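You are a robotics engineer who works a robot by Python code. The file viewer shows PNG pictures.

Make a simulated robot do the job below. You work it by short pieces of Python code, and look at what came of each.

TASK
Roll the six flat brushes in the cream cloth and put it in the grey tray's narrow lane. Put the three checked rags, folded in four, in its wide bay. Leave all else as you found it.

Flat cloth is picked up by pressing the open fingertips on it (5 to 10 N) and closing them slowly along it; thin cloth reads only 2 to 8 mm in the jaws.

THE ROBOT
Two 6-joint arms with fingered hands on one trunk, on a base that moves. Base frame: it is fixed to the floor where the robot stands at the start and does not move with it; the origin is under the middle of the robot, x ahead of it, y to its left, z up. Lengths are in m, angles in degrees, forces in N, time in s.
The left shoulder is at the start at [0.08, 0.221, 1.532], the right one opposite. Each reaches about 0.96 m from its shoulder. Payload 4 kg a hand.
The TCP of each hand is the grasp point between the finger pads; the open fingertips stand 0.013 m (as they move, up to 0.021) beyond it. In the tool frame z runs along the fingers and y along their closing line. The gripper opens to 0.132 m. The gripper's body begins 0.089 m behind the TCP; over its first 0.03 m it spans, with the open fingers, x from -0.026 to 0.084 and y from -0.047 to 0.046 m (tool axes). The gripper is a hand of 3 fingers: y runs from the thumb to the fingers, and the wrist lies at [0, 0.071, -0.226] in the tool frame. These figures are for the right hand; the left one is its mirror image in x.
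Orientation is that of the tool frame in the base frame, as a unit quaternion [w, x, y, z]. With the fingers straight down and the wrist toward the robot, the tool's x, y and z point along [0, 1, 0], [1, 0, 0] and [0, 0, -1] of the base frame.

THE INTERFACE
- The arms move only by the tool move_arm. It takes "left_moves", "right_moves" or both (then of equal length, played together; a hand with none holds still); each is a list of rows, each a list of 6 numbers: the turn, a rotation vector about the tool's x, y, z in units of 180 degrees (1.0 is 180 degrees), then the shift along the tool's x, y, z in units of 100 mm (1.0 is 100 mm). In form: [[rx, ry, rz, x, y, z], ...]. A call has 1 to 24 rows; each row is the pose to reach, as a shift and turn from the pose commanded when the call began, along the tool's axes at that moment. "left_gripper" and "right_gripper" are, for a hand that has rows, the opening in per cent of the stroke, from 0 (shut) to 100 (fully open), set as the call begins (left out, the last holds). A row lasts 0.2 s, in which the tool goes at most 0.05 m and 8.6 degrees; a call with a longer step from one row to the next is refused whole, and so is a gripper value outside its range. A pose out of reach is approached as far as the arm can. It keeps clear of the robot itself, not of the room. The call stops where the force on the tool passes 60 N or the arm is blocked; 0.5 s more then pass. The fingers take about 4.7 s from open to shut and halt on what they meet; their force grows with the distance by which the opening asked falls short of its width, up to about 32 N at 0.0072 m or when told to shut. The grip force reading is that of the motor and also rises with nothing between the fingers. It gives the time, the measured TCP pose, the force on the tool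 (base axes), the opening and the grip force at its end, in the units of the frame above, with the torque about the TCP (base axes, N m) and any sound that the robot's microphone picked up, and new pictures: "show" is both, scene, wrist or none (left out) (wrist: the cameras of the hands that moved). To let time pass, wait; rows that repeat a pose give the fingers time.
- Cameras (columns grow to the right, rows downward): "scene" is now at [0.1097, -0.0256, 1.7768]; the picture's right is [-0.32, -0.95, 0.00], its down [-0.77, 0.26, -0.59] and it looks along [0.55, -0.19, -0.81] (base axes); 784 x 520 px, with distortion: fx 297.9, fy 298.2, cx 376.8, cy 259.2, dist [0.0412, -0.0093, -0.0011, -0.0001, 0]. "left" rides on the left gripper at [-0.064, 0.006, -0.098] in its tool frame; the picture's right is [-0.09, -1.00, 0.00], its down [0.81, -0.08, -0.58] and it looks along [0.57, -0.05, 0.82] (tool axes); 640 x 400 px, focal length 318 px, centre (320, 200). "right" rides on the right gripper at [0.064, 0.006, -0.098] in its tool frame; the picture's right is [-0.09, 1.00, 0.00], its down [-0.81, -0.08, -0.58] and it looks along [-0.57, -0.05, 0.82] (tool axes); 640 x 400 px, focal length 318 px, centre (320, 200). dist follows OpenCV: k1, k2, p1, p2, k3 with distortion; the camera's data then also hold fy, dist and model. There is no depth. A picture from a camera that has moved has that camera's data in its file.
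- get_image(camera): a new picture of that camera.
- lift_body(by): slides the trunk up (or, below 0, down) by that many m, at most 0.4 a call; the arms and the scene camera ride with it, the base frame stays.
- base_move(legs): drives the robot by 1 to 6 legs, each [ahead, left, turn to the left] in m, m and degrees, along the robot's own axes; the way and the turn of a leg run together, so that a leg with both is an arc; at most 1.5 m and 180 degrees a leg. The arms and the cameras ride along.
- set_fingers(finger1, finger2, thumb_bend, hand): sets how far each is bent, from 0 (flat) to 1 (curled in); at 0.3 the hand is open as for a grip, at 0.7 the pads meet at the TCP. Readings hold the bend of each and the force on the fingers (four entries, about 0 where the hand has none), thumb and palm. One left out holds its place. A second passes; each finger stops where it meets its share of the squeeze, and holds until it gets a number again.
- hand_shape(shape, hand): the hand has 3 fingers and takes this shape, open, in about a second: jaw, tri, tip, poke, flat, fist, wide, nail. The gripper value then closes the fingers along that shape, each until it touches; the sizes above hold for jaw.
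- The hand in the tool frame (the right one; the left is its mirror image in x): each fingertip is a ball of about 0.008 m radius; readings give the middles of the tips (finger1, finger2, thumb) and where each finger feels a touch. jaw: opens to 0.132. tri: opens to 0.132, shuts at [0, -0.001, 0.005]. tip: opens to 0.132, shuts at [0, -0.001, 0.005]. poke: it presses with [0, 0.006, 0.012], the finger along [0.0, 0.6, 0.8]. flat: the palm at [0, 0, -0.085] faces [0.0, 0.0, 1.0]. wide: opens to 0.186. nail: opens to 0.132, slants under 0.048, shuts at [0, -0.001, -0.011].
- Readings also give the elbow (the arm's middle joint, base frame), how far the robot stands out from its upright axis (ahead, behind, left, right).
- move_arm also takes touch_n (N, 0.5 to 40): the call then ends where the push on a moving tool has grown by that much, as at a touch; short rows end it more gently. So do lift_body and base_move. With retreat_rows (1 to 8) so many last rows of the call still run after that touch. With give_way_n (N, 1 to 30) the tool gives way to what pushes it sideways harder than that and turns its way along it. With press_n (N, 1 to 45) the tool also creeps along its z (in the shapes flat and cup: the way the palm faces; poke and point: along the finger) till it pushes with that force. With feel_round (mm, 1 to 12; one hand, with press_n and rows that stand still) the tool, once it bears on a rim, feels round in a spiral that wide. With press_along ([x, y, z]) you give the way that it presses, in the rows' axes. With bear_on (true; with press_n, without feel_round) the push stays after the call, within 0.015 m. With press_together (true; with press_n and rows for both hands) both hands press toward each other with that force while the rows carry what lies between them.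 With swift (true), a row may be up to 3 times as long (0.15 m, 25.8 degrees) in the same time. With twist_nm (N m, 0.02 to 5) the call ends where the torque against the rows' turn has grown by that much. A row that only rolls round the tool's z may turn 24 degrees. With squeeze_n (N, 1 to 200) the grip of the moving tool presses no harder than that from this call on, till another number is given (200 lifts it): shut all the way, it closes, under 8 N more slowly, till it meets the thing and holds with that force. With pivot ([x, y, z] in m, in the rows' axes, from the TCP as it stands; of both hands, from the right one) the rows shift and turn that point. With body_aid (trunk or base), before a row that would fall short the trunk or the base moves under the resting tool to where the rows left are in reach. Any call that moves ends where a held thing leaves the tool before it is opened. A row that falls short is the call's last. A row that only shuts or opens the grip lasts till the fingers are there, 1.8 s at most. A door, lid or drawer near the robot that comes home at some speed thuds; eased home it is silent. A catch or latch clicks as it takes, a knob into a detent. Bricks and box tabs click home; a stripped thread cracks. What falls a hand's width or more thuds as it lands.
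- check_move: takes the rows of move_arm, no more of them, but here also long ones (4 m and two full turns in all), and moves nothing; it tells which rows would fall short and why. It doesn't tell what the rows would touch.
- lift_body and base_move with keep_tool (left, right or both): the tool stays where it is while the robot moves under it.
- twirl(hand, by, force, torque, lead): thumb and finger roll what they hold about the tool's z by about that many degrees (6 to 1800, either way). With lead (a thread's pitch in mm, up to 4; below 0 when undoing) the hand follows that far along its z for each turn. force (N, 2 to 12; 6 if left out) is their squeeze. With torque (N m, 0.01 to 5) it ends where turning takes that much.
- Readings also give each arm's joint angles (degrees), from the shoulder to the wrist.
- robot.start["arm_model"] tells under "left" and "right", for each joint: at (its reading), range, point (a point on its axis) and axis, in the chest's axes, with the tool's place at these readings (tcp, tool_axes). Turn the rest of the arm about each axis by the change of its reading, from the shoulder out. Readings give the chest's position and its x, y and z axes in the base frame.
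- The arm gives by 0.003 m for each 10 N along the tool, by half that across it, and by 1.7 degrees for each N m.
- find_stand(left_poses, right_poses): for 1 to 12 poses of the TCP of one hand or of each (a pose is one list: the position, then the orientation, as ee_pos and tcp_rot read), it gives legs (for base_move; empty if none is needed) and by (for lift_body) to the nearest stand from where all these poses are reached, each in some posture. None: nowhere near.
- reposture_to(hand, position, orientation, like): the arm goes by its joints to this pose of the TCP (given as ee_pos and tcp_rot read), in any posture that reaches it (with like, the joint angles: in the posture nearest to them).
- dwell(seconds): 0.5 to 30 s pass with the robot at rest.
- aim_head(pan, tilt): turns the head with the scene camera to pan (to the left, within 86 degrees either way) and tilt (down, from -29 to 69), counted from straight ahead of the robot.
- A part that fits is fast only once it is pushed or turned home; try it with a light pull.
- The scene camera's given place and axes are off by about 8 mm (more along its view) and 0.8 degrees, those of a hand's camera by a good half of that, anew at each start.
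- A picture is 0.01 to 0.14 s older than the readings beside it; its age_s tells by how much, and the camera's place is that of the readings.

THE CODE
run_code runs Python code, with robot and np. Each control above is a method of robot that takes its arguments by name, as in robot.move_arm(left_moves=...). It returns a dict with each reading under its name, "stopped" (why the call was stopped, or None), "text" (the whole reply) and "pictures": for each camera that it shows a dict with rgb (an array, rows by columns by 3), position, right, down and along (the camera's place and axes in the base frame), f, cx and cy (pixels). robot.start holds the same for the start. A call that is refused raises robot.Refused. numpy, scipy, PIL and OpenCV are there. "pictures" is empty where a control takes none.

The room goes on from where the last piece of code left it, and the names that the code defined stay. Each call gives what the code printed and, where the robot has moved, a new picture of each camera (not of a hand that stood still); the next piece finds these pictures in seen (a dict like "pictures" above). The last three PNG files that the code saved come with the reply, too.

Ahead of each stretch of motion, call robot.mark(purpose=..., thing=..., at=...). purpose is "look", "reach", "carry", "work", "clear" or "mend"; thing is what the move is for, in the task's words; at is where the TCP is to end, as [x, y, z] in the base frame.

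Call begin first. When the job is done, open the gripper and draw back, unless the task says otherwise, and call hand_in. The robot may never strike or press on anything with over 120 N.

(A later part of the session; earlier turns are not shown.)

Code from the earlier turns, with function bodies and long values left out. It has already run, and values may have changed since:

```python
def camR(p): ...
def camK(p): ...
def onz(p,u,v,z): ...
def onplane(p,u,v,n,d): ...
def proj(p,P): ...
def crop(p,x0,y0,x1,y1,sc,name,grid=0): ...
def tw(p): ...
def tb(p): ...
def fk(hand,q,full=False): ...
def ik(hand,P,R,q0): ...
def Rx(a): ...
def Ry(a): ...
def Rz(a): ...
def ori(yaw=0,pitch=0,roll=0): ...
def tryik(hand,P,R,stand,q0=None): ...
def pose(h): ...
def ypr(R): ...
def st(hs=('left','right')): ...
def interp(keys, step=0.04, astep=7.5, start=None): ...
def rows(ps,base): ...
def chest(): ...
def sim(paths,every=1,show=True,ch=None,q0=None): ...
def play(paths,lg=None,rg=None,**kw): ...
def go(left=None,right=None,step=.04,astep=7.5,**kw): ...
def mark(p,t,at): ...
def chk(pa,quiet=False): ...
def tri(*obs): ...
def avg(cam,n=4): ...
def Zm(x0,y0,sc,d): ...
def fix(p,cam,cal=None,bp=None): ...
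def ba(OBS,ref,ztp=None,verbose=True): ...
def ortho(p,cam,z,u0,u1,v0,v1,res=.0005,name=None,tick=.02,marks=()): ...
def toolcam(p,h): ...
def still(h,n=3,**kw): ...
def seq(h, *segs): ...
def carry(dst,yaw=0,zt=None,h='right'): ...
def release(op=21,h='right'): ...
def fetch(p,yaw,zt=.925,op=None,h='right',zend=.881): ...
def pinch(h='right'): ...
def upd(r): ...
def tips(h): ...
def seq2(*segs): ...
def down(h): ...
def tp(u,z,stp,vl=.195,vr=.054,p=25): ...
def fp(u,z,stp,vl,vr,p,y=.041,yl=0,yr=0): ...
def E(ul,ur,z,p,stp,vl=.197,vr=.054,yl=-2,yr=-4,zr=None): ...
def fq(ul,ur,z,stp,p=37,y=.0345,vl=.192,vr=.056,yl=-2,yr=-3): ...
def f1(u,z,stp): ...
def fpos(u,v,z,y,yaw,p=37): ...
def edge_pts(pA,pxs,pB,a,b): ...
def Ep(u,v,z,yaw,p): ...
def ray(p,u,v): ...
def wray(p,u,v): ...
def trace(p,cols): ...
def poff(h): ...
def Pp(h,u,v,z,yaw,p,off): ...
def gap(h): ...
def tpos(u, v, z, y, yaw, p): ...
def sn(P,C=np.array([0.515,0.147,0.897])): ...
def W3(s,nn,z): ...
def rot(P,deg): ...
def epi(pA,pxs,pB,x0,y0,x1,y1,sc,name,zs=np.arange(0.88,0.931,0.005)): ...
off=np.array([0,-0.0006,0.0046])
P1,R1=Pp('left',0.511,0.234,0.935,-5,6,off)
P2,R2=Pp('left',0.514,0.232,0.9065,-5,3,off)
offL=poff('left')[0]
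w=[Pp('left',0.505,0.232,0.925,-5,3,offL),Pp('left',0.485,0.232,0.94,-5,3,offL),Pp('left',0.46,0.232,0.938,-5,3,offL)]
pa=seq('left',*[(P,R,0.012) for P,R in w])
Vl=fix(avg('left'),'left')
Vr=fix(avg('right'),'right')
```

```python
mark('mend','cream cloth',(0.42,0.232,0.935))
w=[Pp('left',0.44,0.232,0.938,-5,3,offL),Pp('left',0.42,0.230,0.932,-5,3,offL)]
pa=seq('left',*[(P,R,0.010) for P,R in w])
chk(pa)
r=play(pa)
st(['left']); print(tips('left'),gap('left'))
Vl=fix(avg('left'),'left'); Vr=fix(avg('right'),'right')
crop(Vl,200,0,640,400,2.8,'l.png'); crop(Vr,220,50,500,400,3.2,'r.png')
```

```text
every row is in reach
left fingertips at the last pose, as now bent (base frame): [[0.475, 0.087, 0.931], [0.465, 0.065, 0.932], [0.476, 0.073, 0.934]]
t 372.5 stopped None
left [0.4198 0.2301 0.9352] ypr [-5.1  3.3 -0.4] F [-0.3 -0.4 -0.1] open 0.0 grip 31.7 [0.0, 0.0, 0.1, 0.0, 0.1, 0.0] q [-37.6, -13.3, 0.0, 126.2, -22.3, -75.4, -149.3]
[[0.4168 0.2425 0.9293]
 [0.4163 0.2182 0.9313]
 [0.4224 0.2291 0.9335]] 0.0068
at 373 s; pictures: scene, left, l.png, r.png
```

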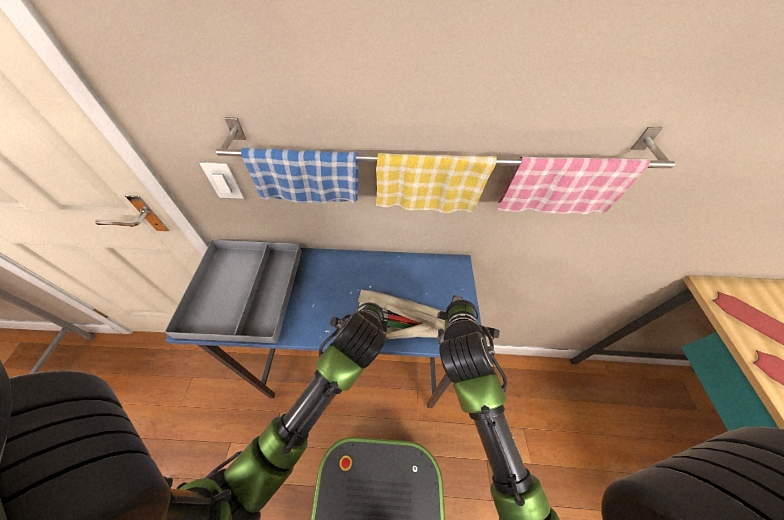

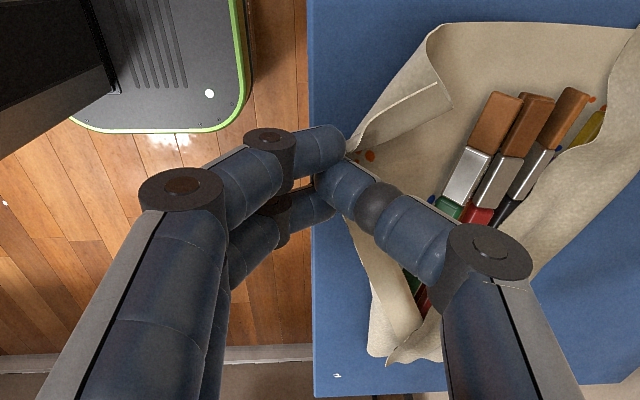

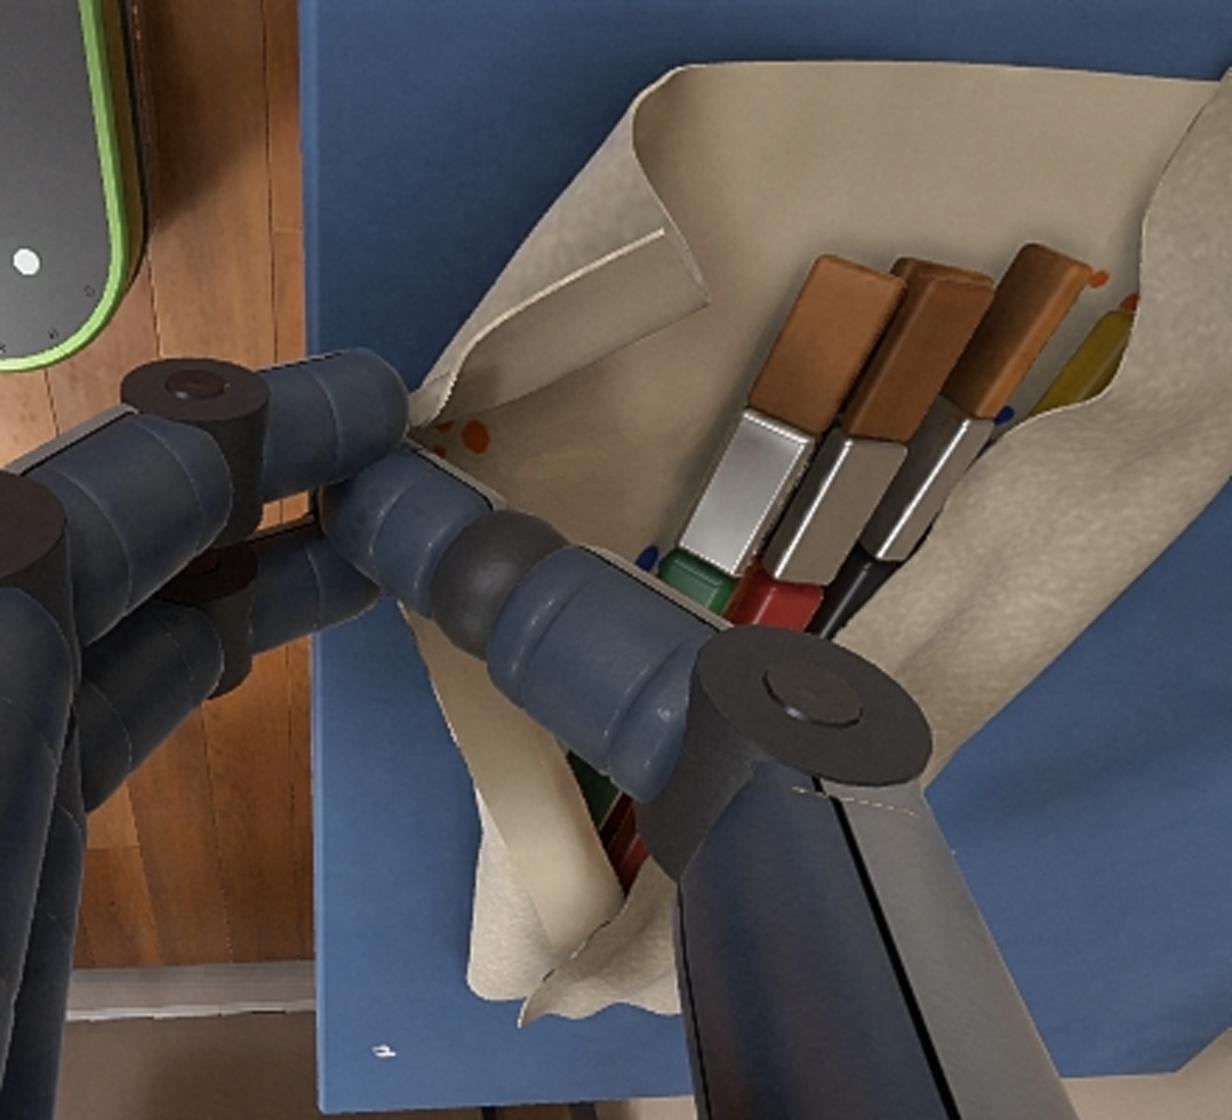

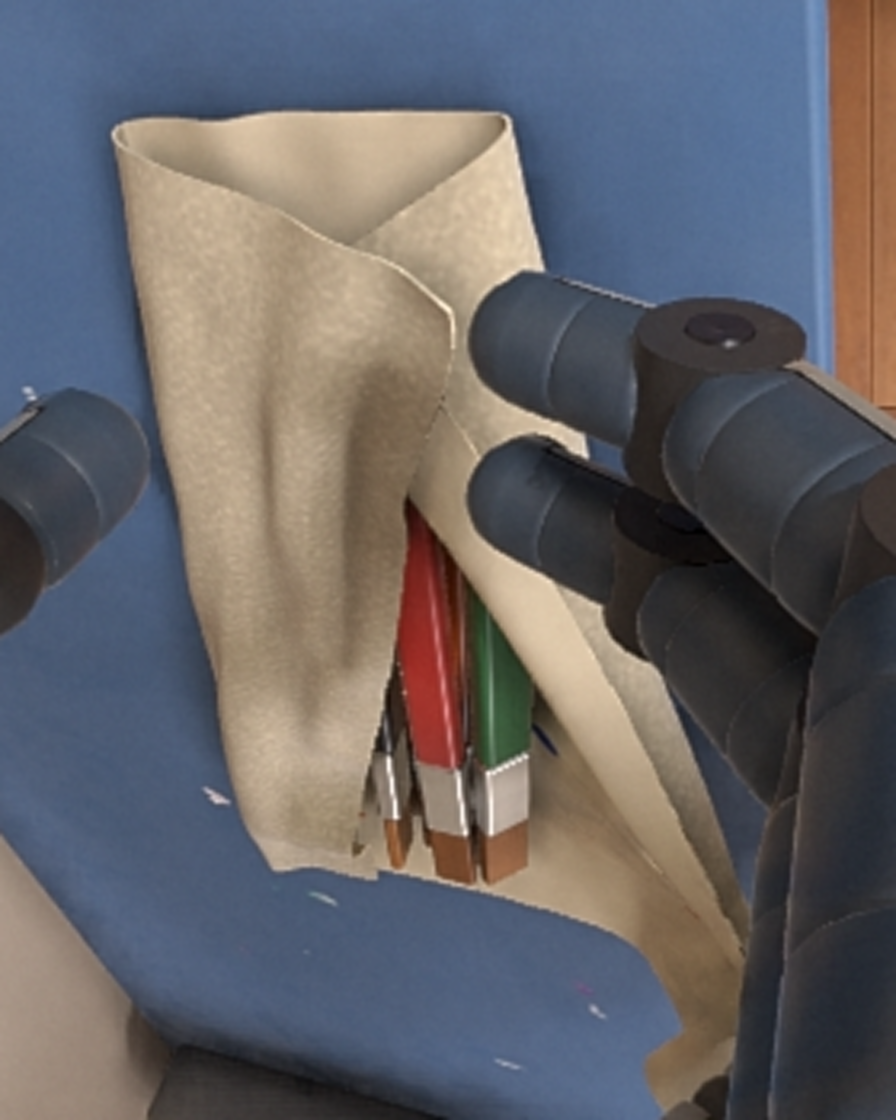

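```python
Vl38,Vr38=Vl,Vr
def stereo_curve(pA,pxsA,pB,polyB,zs=np.arange(0.875,0.99,0.0002)):
    polyB=np.array(polyB,float); out=[]
    for (x,y) in pxsA:
        best=(1e9,None)
        for z in zs:
            P=onz(pA,x,y,z); q=np.ravel(proj(pB,P))
            for i in range(len(polyB)-1):
                a_,b_=polyB[i],polyB[i+1]; t=np.clip((q-a_)@(b_-a_)/((b_-a_)@(b_-a_)),0,1)
                dd=np.linalg.norm(q-a_-t*(b_-a_))
                if dd<best[0]: best=(dd,np.ravel(P))
        out.append((np.round(tw(best[1]),4),round(best[0],2)))
    return out
crop(Vl,330,200,460,380,6,'l.png',grid=10); crop(Vr,320,130,470,370,4.6,'r.png',grid=10)
```

```text
at 373 s; pictures: l.png, r.png
```

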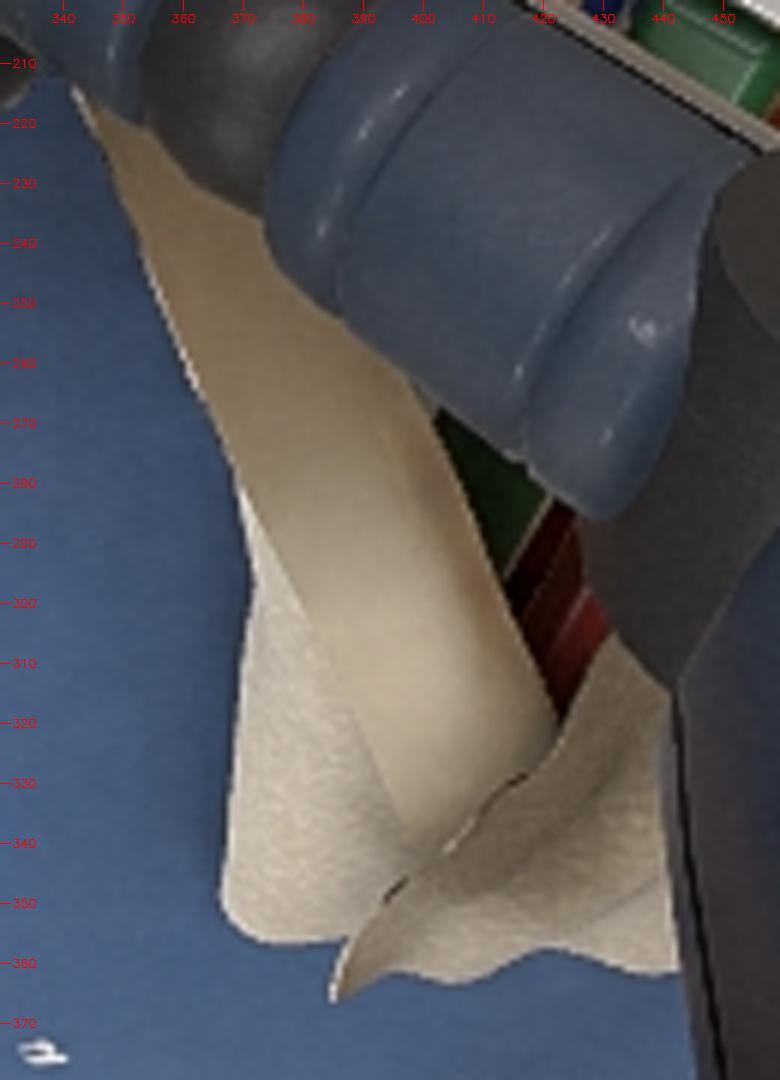

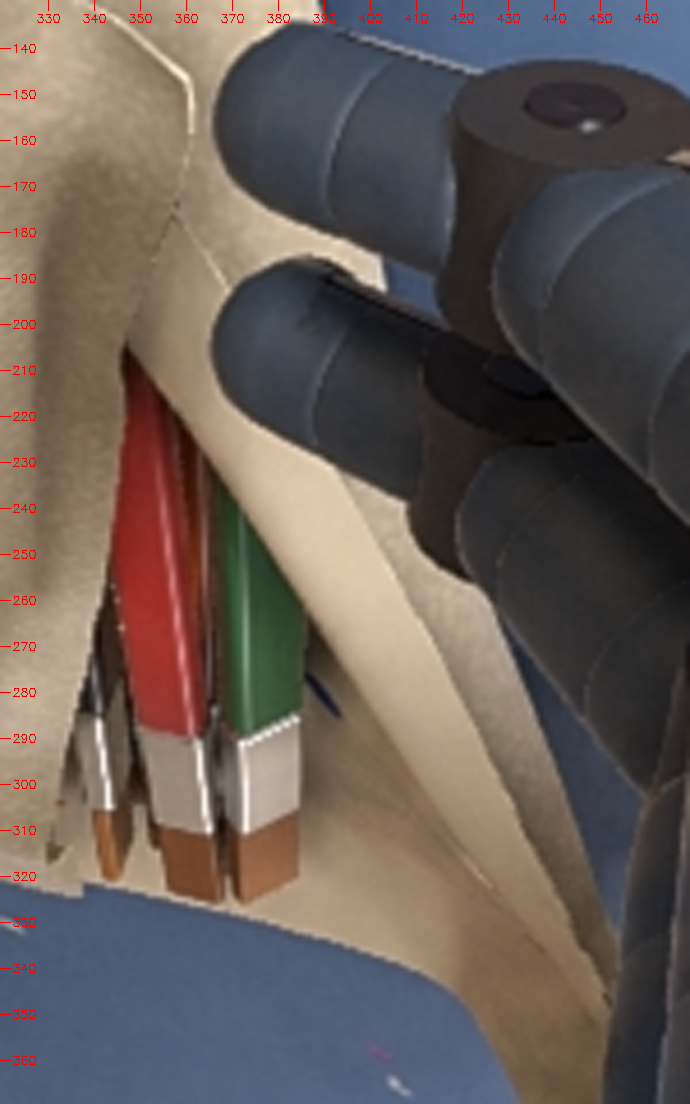

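```python
edgeR=[(345,150),(358,177),(368,193),(393,233),(410,263),(428,298),(445,333),(452,346)]
foldR=[(347,205),(366,233),(386,263),(404,293),(428,325)]
print('edge'); 
for o in stereo_curve(Vl,[(353,243),(362,264),(370,283),(380,303),(389,320),(397,339)],Vr,edgeR): print(o)
print('fold')
for o in stereo_curve(Vl,[(402,269),(413,296),(422,320)],Vr,foldR): print(o)
print('far corner',tri((Vl,385,366),(Vr,361,148)))
print('cross',tri((Vl,423,322),(Vr,347,205)))
print('green tip',tri((Vl,508,95),(Vr,378,322)),'red tip',tri((Vl,538,99),(Vr,362,324)),'black tip',tri((Vl,579,92),(Vr,343,320)))
ortho(Vl,None,0.895,0.40,0.62,-0.01,0.31,0.0003,'ol.png',0.02)
ortho(Vr,None,0.895,0.40,0.62,-0.01,0.31,0.0003,'or.png',0.02)
```

```text
edge
(array([0.4312, 0.1899, 0.9306]), np.float64(1.22))
(array([0.4372, 0.1734, 0.9282]), np.float64(0.05))
(array([0.4444, 0.1522, 0.9226]), np.float64(0.04))
(array([0.4549, 0.1239, 0.915 ]), np.float64(0.02))
(array([0.4655, 0.0973, 0.9094]), np.float64(0.03))
(array([0.4763, 0.068 , 0.9062]), np.float64(0.01))
fold
(array([0.4636, 0.1544, 0.9152]), np.float64(0.05))
(array([0.4785, 0.1198, 0.9074]), np.float64(0.05))
(array([0.4919, 0.0877, 0.904 ]), np.float64(1.33))
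far corner (array([0.469 , 0.042 , 0.9126]), [0.4, 0.6])
cross (array([0.4916, 0.0871, 0.9048]), [1.4, 1.4])
green tip (array([0.5042, 0.2446, 0.8915]), [1.4, 0.6]) red tip (array([0.5177, 0.244 , 0.896 ]), [2.1, 0.8]) black tip (array([0.5385, 0.2463, 0.8937]), [3.9, 1.5])
at 373 s; pictures: ol.png, or.png
```

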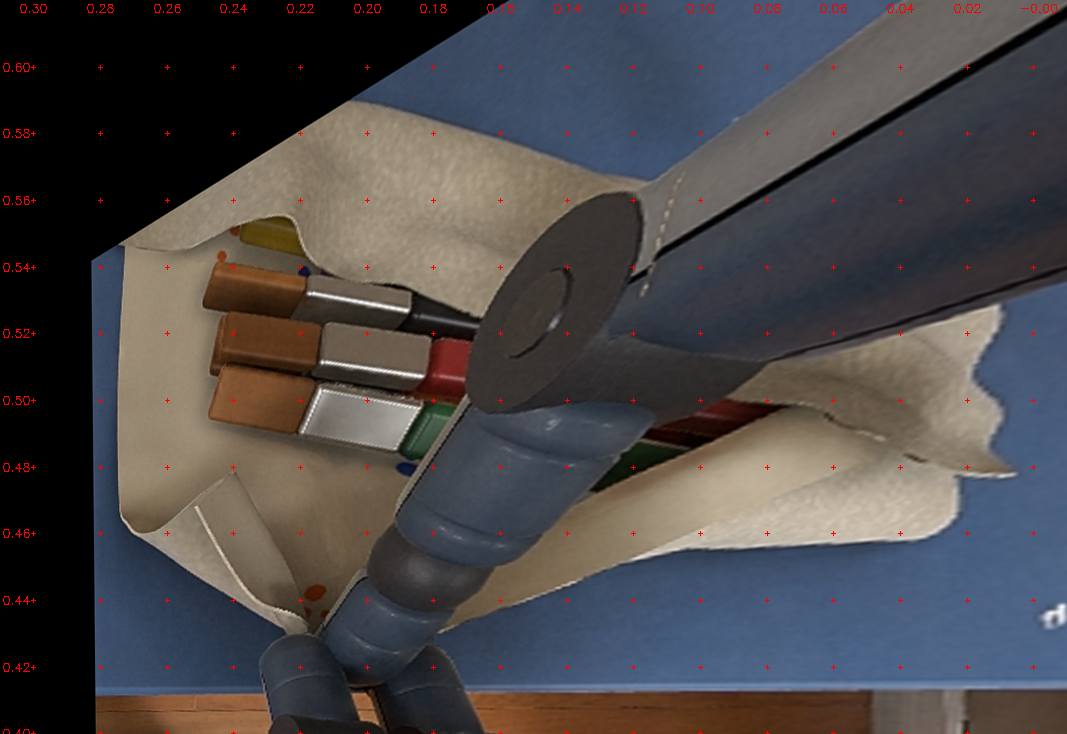

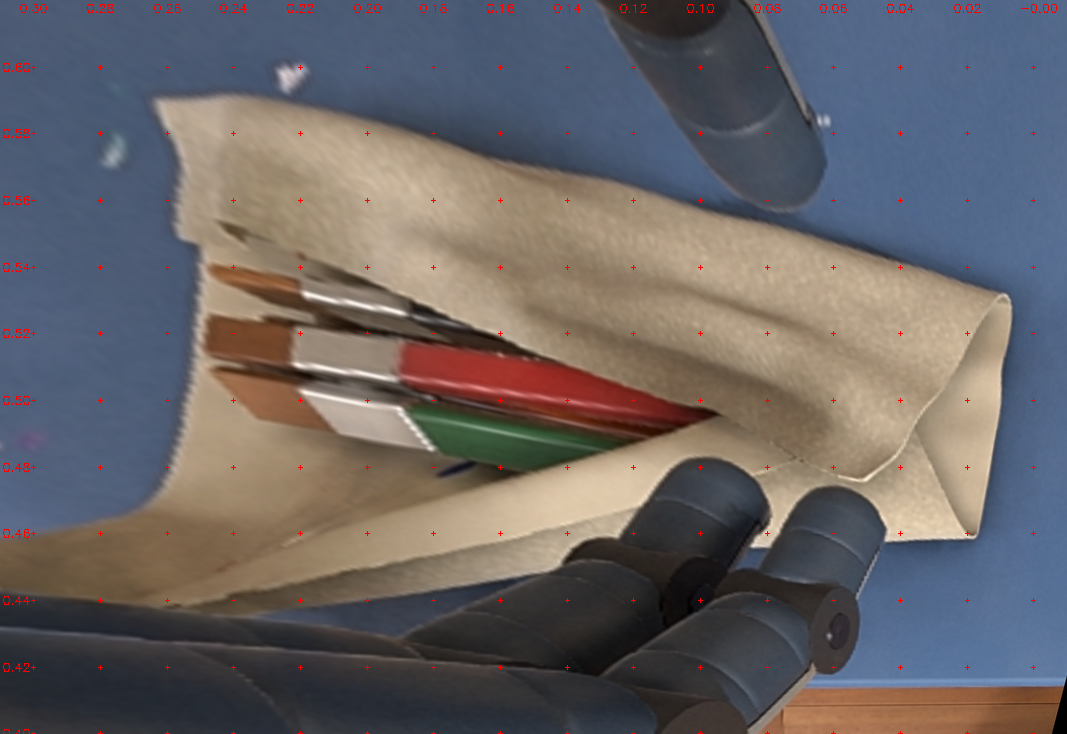

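```python
mark('mend','cream cloth',(0.467,0.115,0.912))
w=[(Pp('right',0.460,0.108,0.940,5,25,off),0.03),(Pp('right',0.461,0.114,0.910,8,25,off),0.015),(Pp('right',0.469,0.115,0.908,8,25,off),0.008)]
pa=seq('right',*[(P,R,s_) for (P,R),s_ in w])
ok=chk(pa)
```

```text
every row is in reach
right fingertips at the last pose, as now bent (base frame): [[0.453, -0.056, 0.897], [0.458, -0.033, 0.895], [0.506, -0.054, 0.921]]
at 373 s; pictures: scene
```

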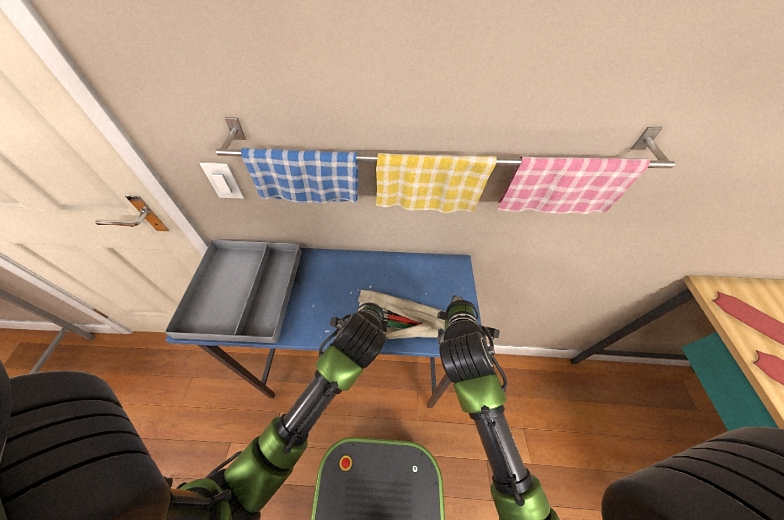

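```python
r=play(pa,rg=22)
st(); print(tips('right'))
Vl=fix(avg('left'),'left'); Vr=fix(avg('right'),'right')
crop(Vl,300,180,520,400,4.5,'l.png'); crop(Vr,180,0,500,300,3.6,'r.png')
```

```text
t 374.7 stopped None
left [0.42   0.2301 0.9352] ypr [-5.1  3.3 -0.4] F [-0.1 -0.8 -0.2] open 0.0 grip 31.8 [0.0, 0.0, 0.0, 0.0, 0.0, 0.0] q [-37.6, -13.3, 0.0, 126.2, -22.2, -75.4, -149.4]
right [0.467  0.1154 0.9118] ypr [ 8.  24.9 -0.1] F [-4.8 -0.1  0.2] open 0.0288 grip 0.1 [0.0, 0.0, 0.0, 0.1, 0.0, 0.0] q [-35.6, -22.0, 0.0, 121.2, -39.8, -45.3, -139.6]
[[0.4507 0.0998 0.8986]
 [0.4471 0.1235 0.8976]
 [0.4896 0.1188 0.9177]]
at 375 s; pictures: scene, right, l.png, r.png
```

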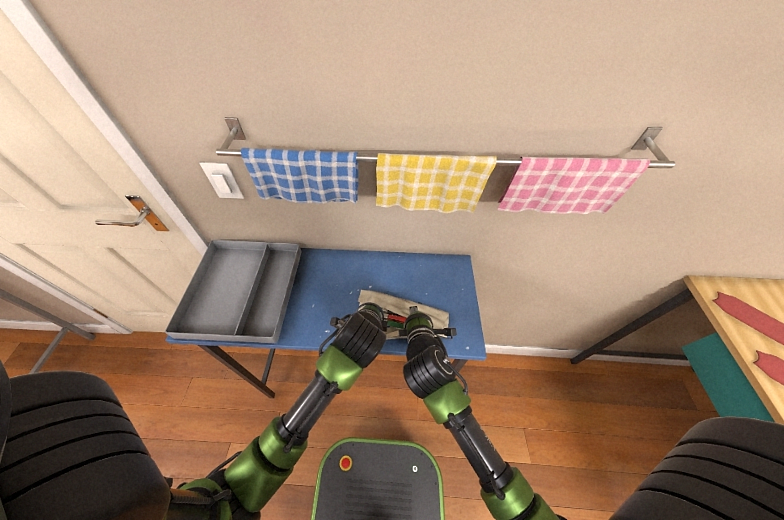

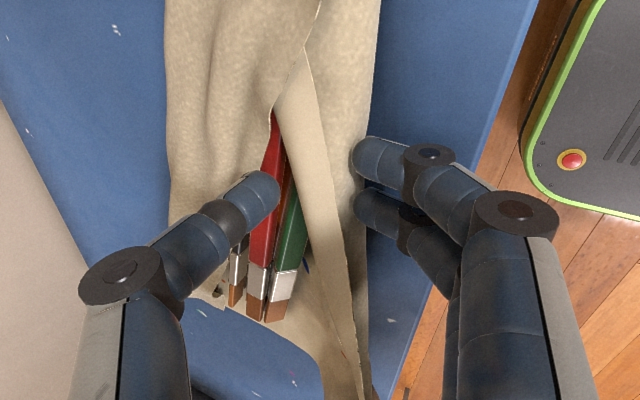

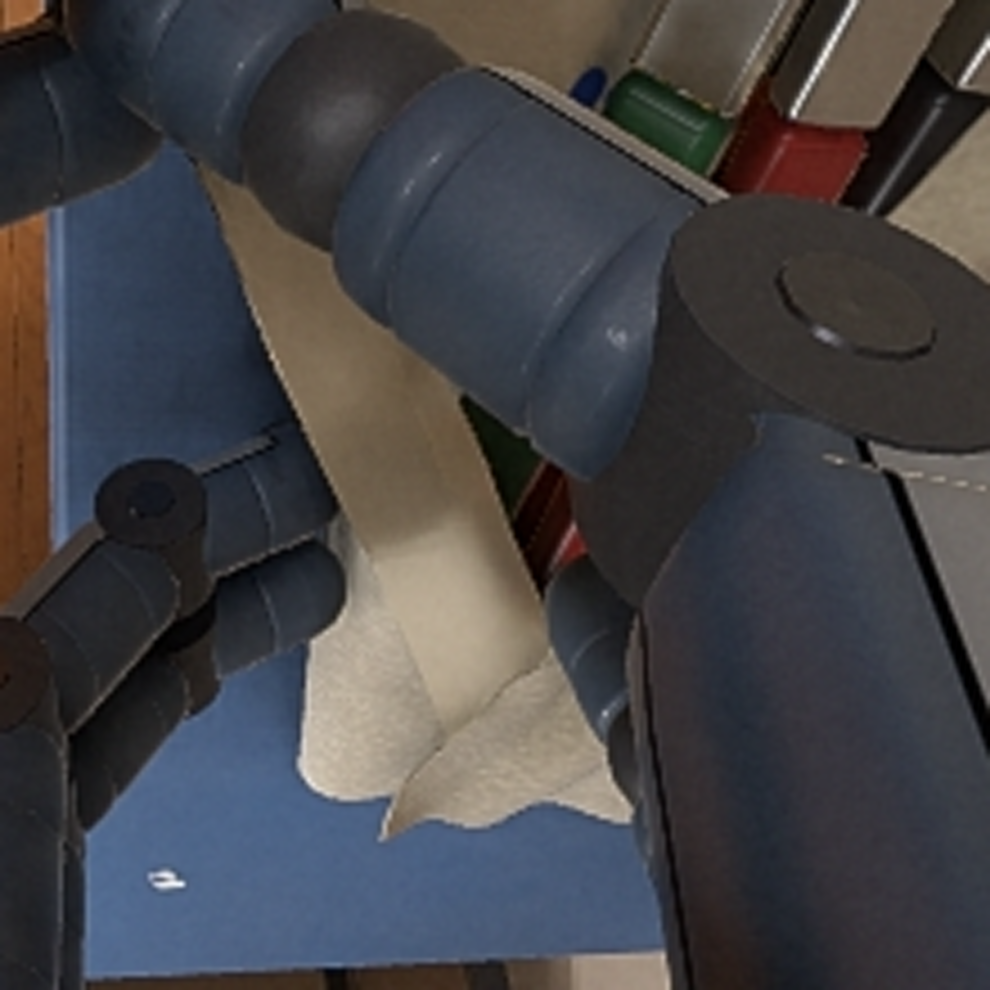

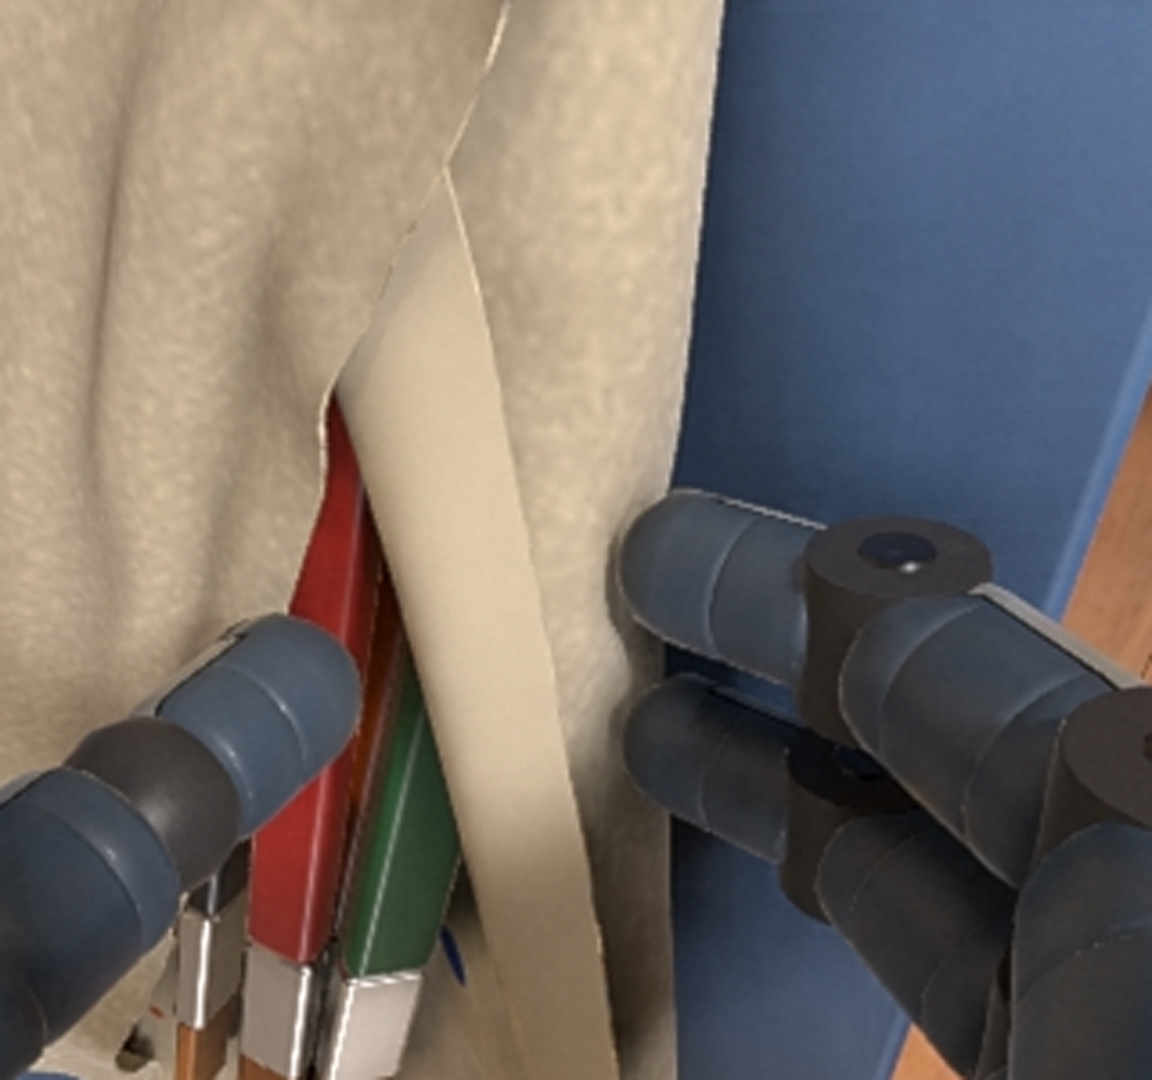

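```python
r=upd(robot.move_arm(right_moves=[[0,0,0,0,0,0.0]]*3,right_gripper=0,squeeze_n=200))
st(); print(tips('right'),gap('right'),gap('left'))
Vl=fix(avg('left'),'left'); Vr=fix(avg('right'),'right')
crop(Vl,300,180,520,400,4.5,'l.png'); crop(Vr,180,0,500,300,3.6,'r.png')
```

```text
t 377.3 stopped None
left [0.4201 0.23   0.9352] ypr [-5.1  3.3 -0.4] F [ 0.  -1.3 -0.3] open 0.0 grip 31.9 [0.0, 0.1, 0.0, 0.0, 0.0, 0.0] q [-37.6, -13.2, 0.0, 126.2, -22.3, -75.4, -149.4]
right [0.4665 0.1153 0.9123] ypr [ 8.  24.9 -0.1] F [-4.9  0.4  0.2] open 0.0 grip 32.1 [0.0, 0.0, 0.0, 0.0, 0.0, 0.1] q [-35.6, -22.1, 0.0, 121.3, -39.7, -45.3, -139.6]
[[0.4652 0.1033 0.9052]
 [0.4626 0.1264 0.9025]
 [0.4729 0.1159 0.9103]] 0.0112 0.0068
at 377 s; pictures: scene, right, l.png, r.png
```

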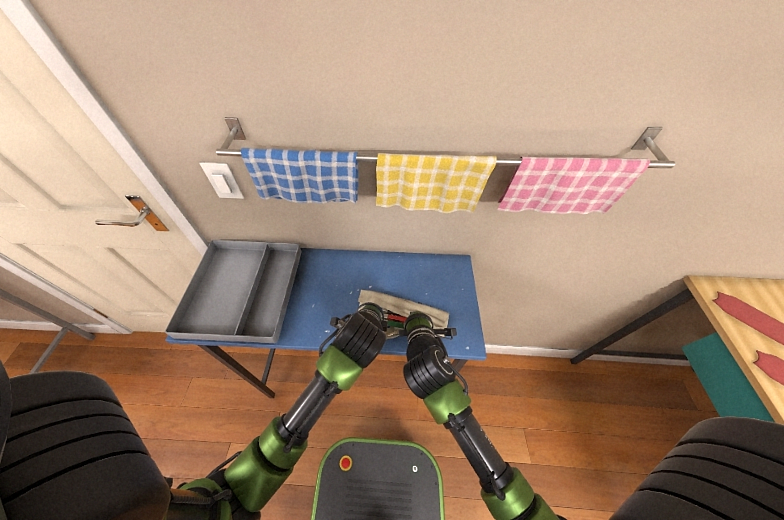

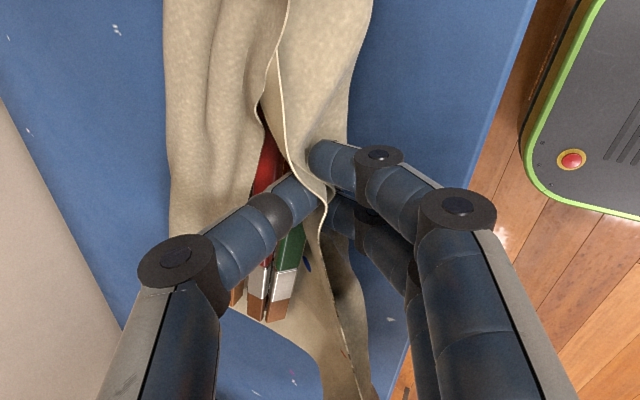

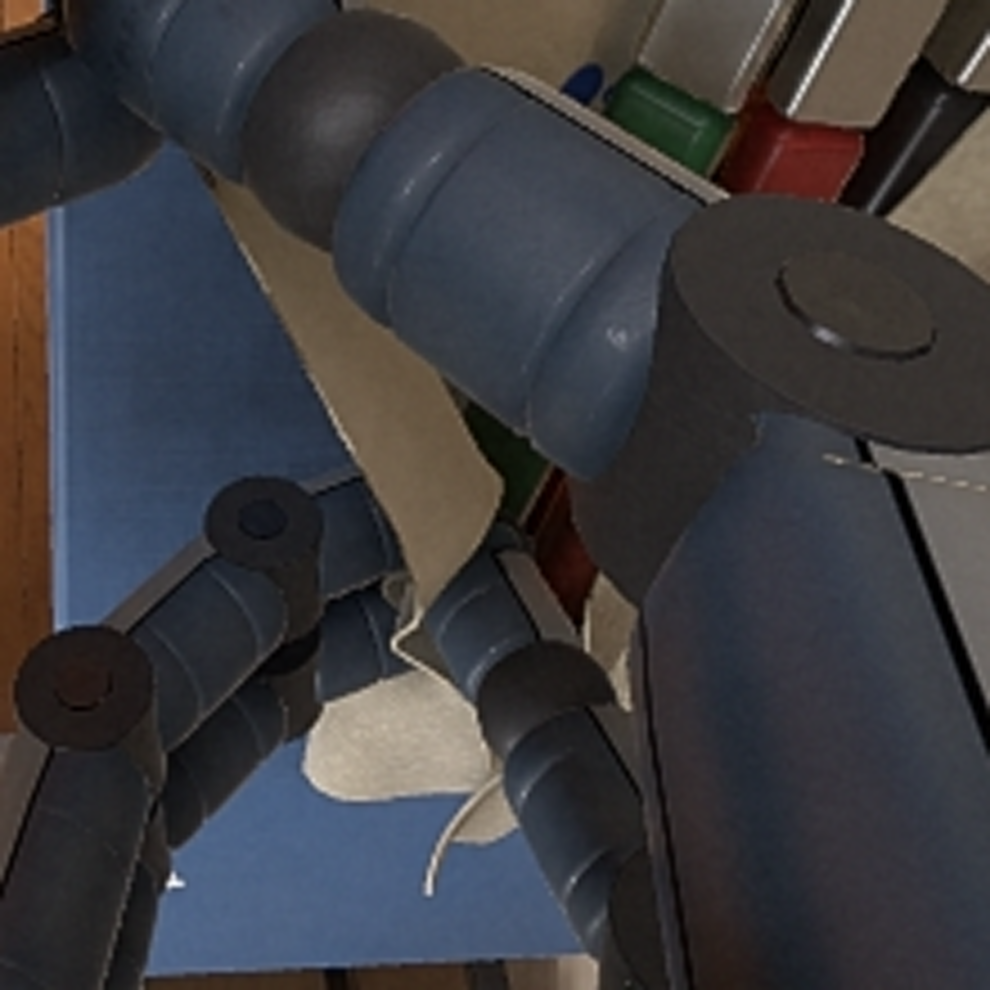

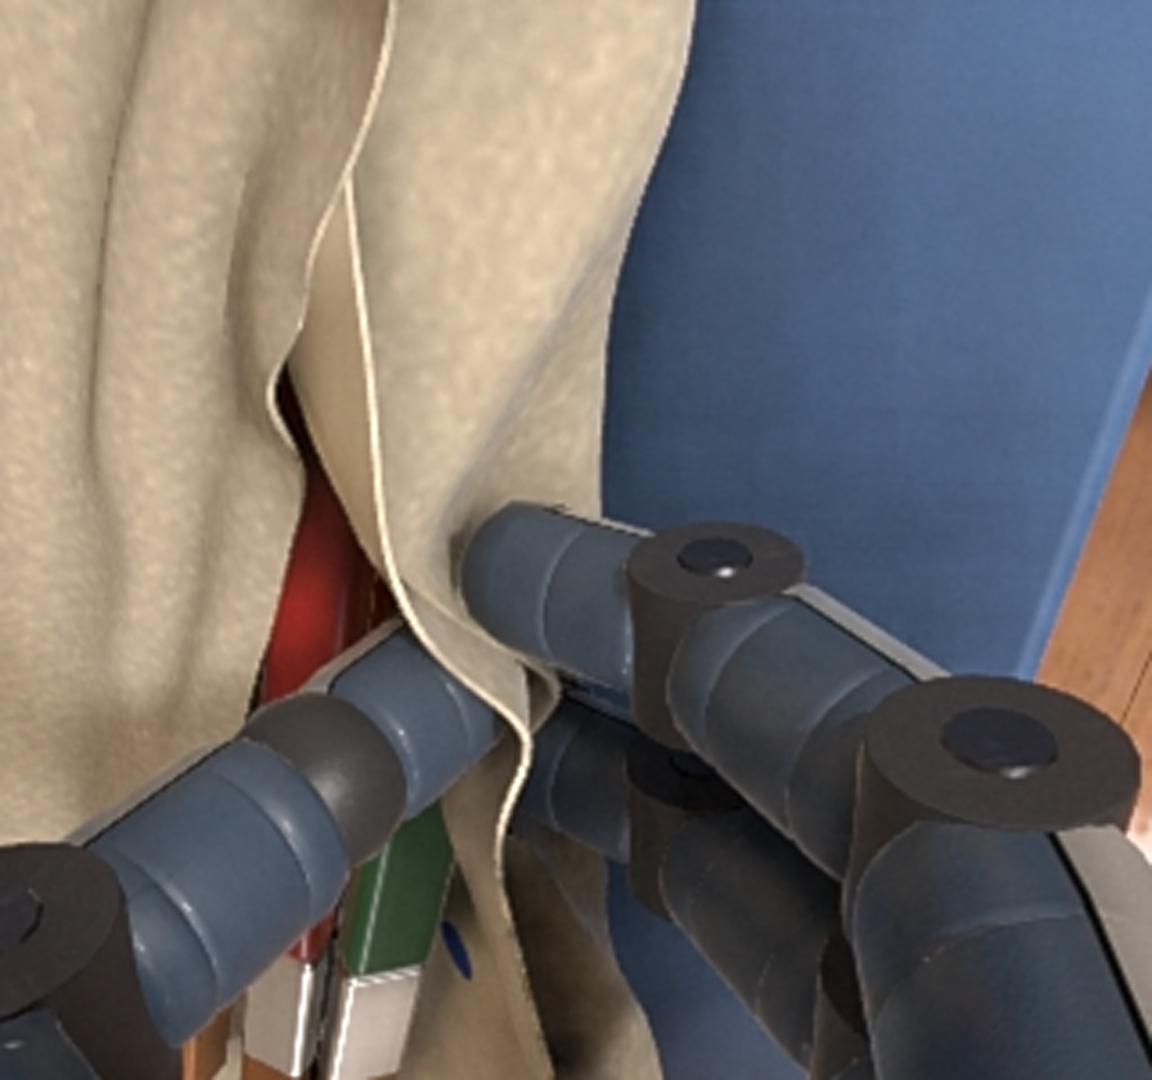

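```python
offR=poff('right')[0]; print(offR)
mark('mend','cream cloth',(0.43,0.108,0.92))
w=[(Pp('right',0.452,0.112,0.913,4,22,offR),0.008),(Pp('right',0.432,0.108,0.915,-4,16,offR),0.008)]
pa=seq('right',*[(P,R,s_) for (P,R),s_ in w])
r=play(pa)
st(); print(tips('right'),gap('right'),gap('left'))
Vl=fix(avg('left'),'left'); Vr=fix(avg('right'),'right'); S=fix(avg('scene'),'scene')
crop(Vl,200,0,640,400,2.8,'l.png'); crop(Vr,100,0,500,400,2.8,'r.png'); crop(S,340,270,480,370,8,'s.png')
```

```text
[-0.0002  0.0005  0.0055]
t 379.0 stopped None
left [0.42   0.2301 0.9352] ypr [-5.1  3.3 -0.4] F [-0.3 -0.6  0. ] open 0.0 grip 31.5 [0.0, 0.0, 0.0, 0.1, 0.0, 0.0] q [-37.6, -13.3, 0.0, 126.2, -22.2, -75.4, -149.4]
right [0.4308 0.1083 0.9204] ypr [-3.9 16.2  0.1] F [-2.4 -0.2 -0.1] open 0.0 grip 32.3 [0.0, 0.0, 0.1, 0.0, 0.0, 0.0] q [-38.1, -22.0, 0.0, 126.3, -38.3, -62.1, -132.3]
[[0.4261 0.0974 0.9129]
 [0.4279 0.121  0.9129]
 [0.4369 0.1078 0.9175]] 0.011 0.0068
at 379 s; pictures: scene, right, l.png, r.png, s.png
```

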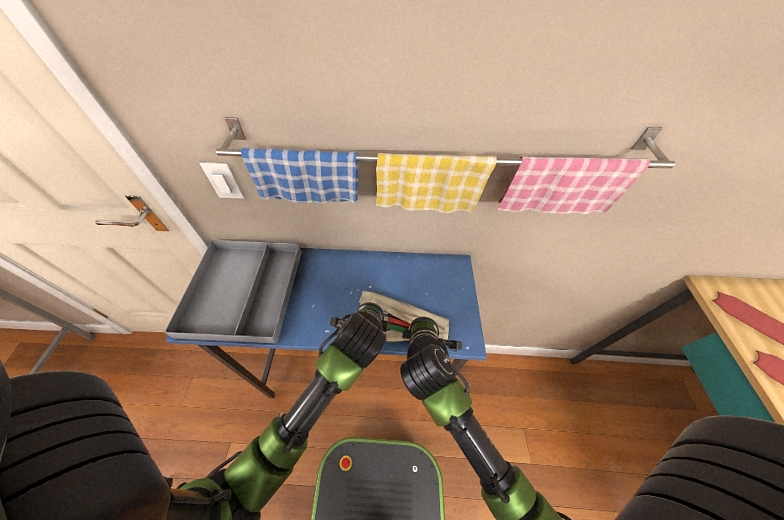

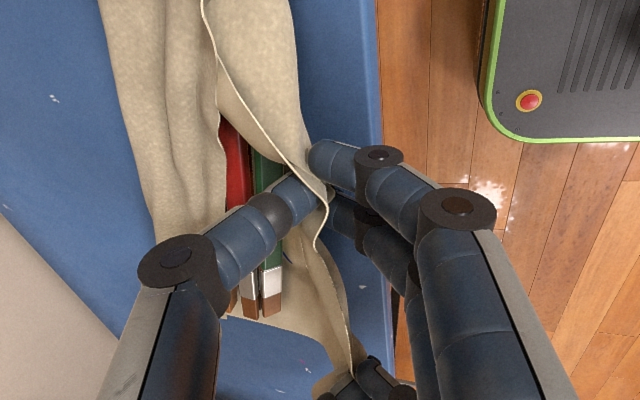

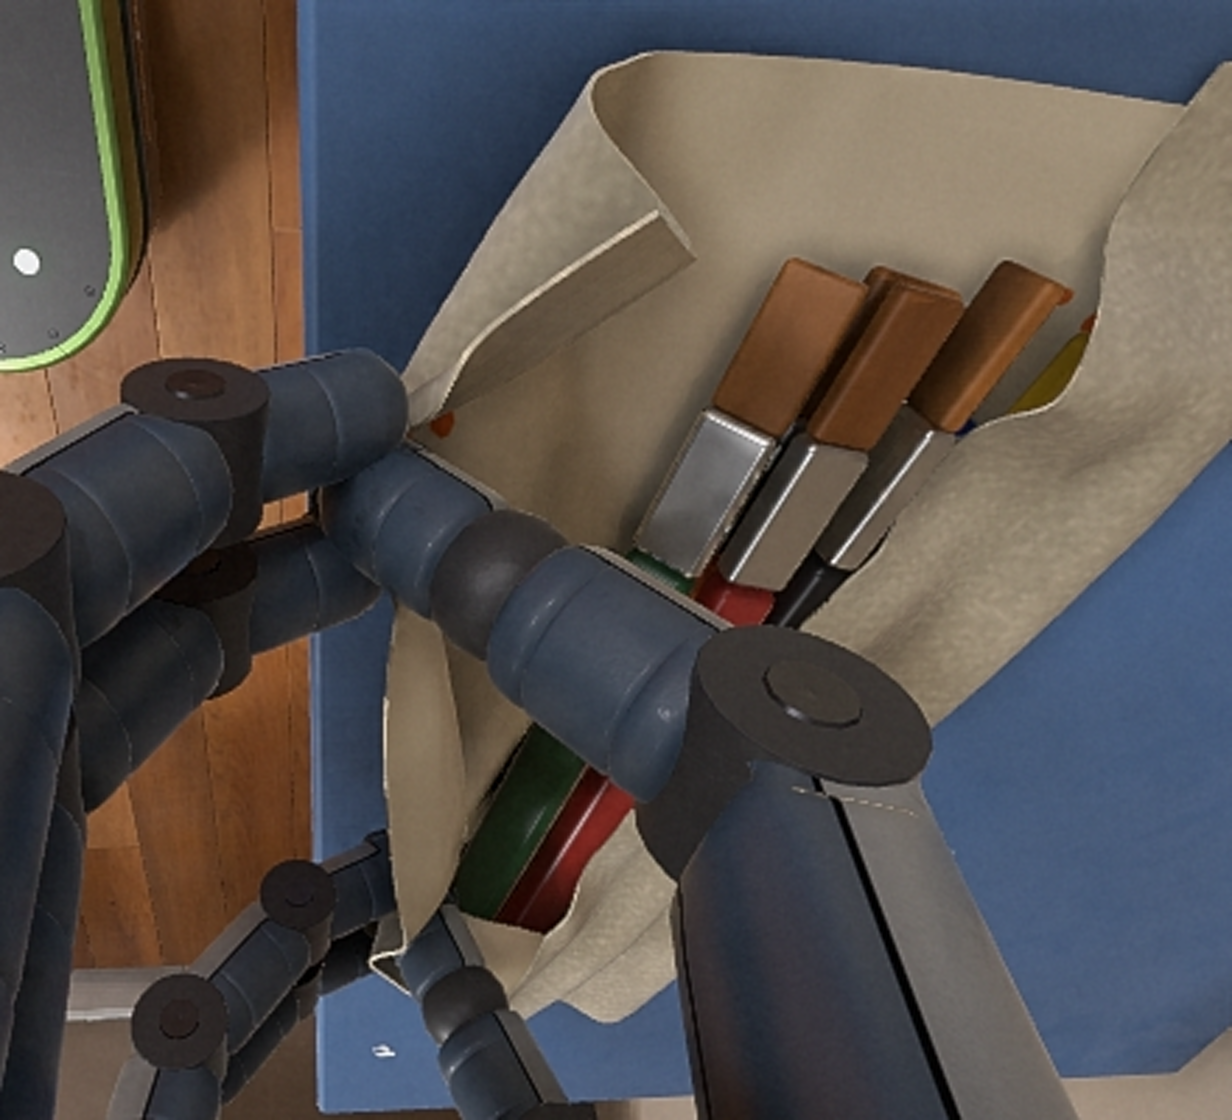

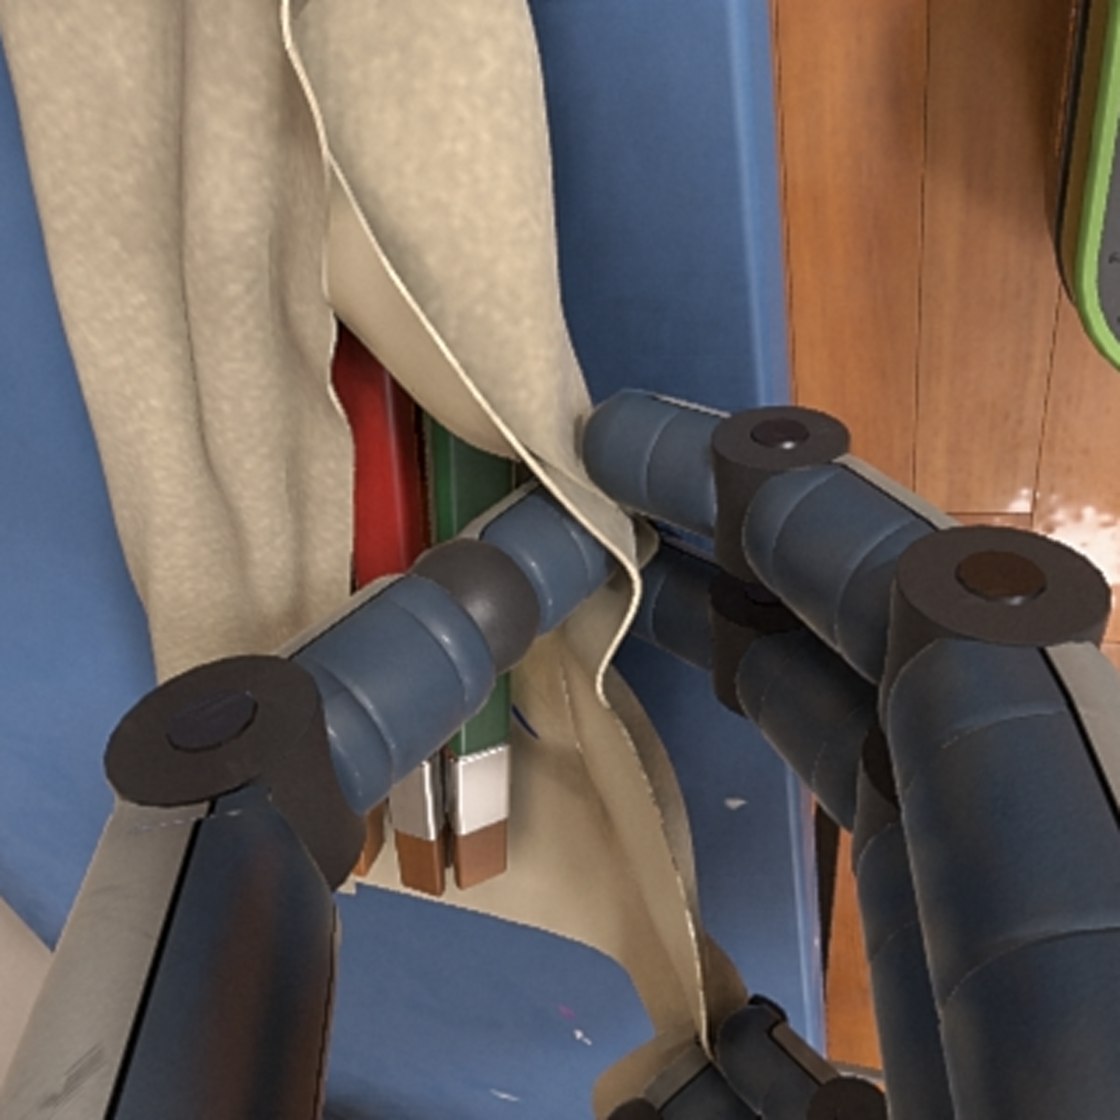

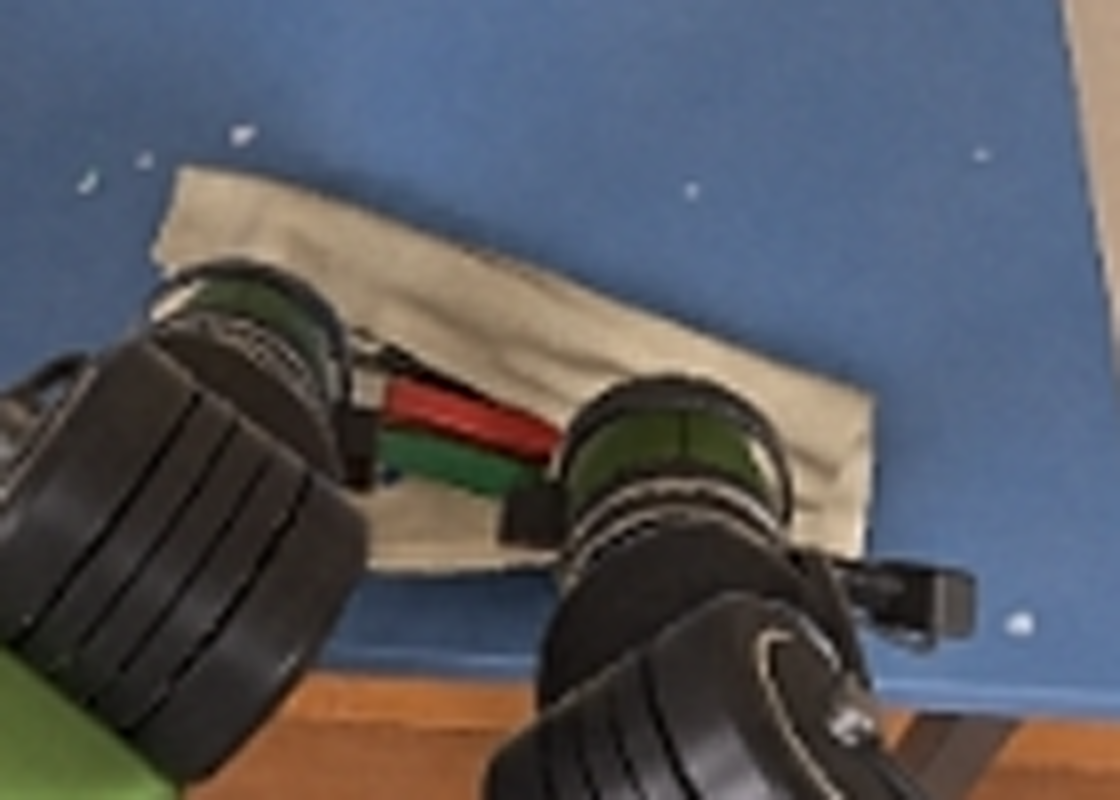

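```python
Vl39,Vr39,S39=Vl,Vr,S
ortho(Vl,None,0.895,0.40,0.62,-0.01,0.31,0.0003,'ol.png',0.02)
ortho(Vr,None,0.90,0.40,0.62,-0.01,0.31,0.0003,'or.png',0.02)
ortho(S,None,0.89,0.40,0.62,-0.01,0.31,0.0003,'os.png',0.02)
```

```text
at 379 s; pictures: ol.png, or.png, os.png
```

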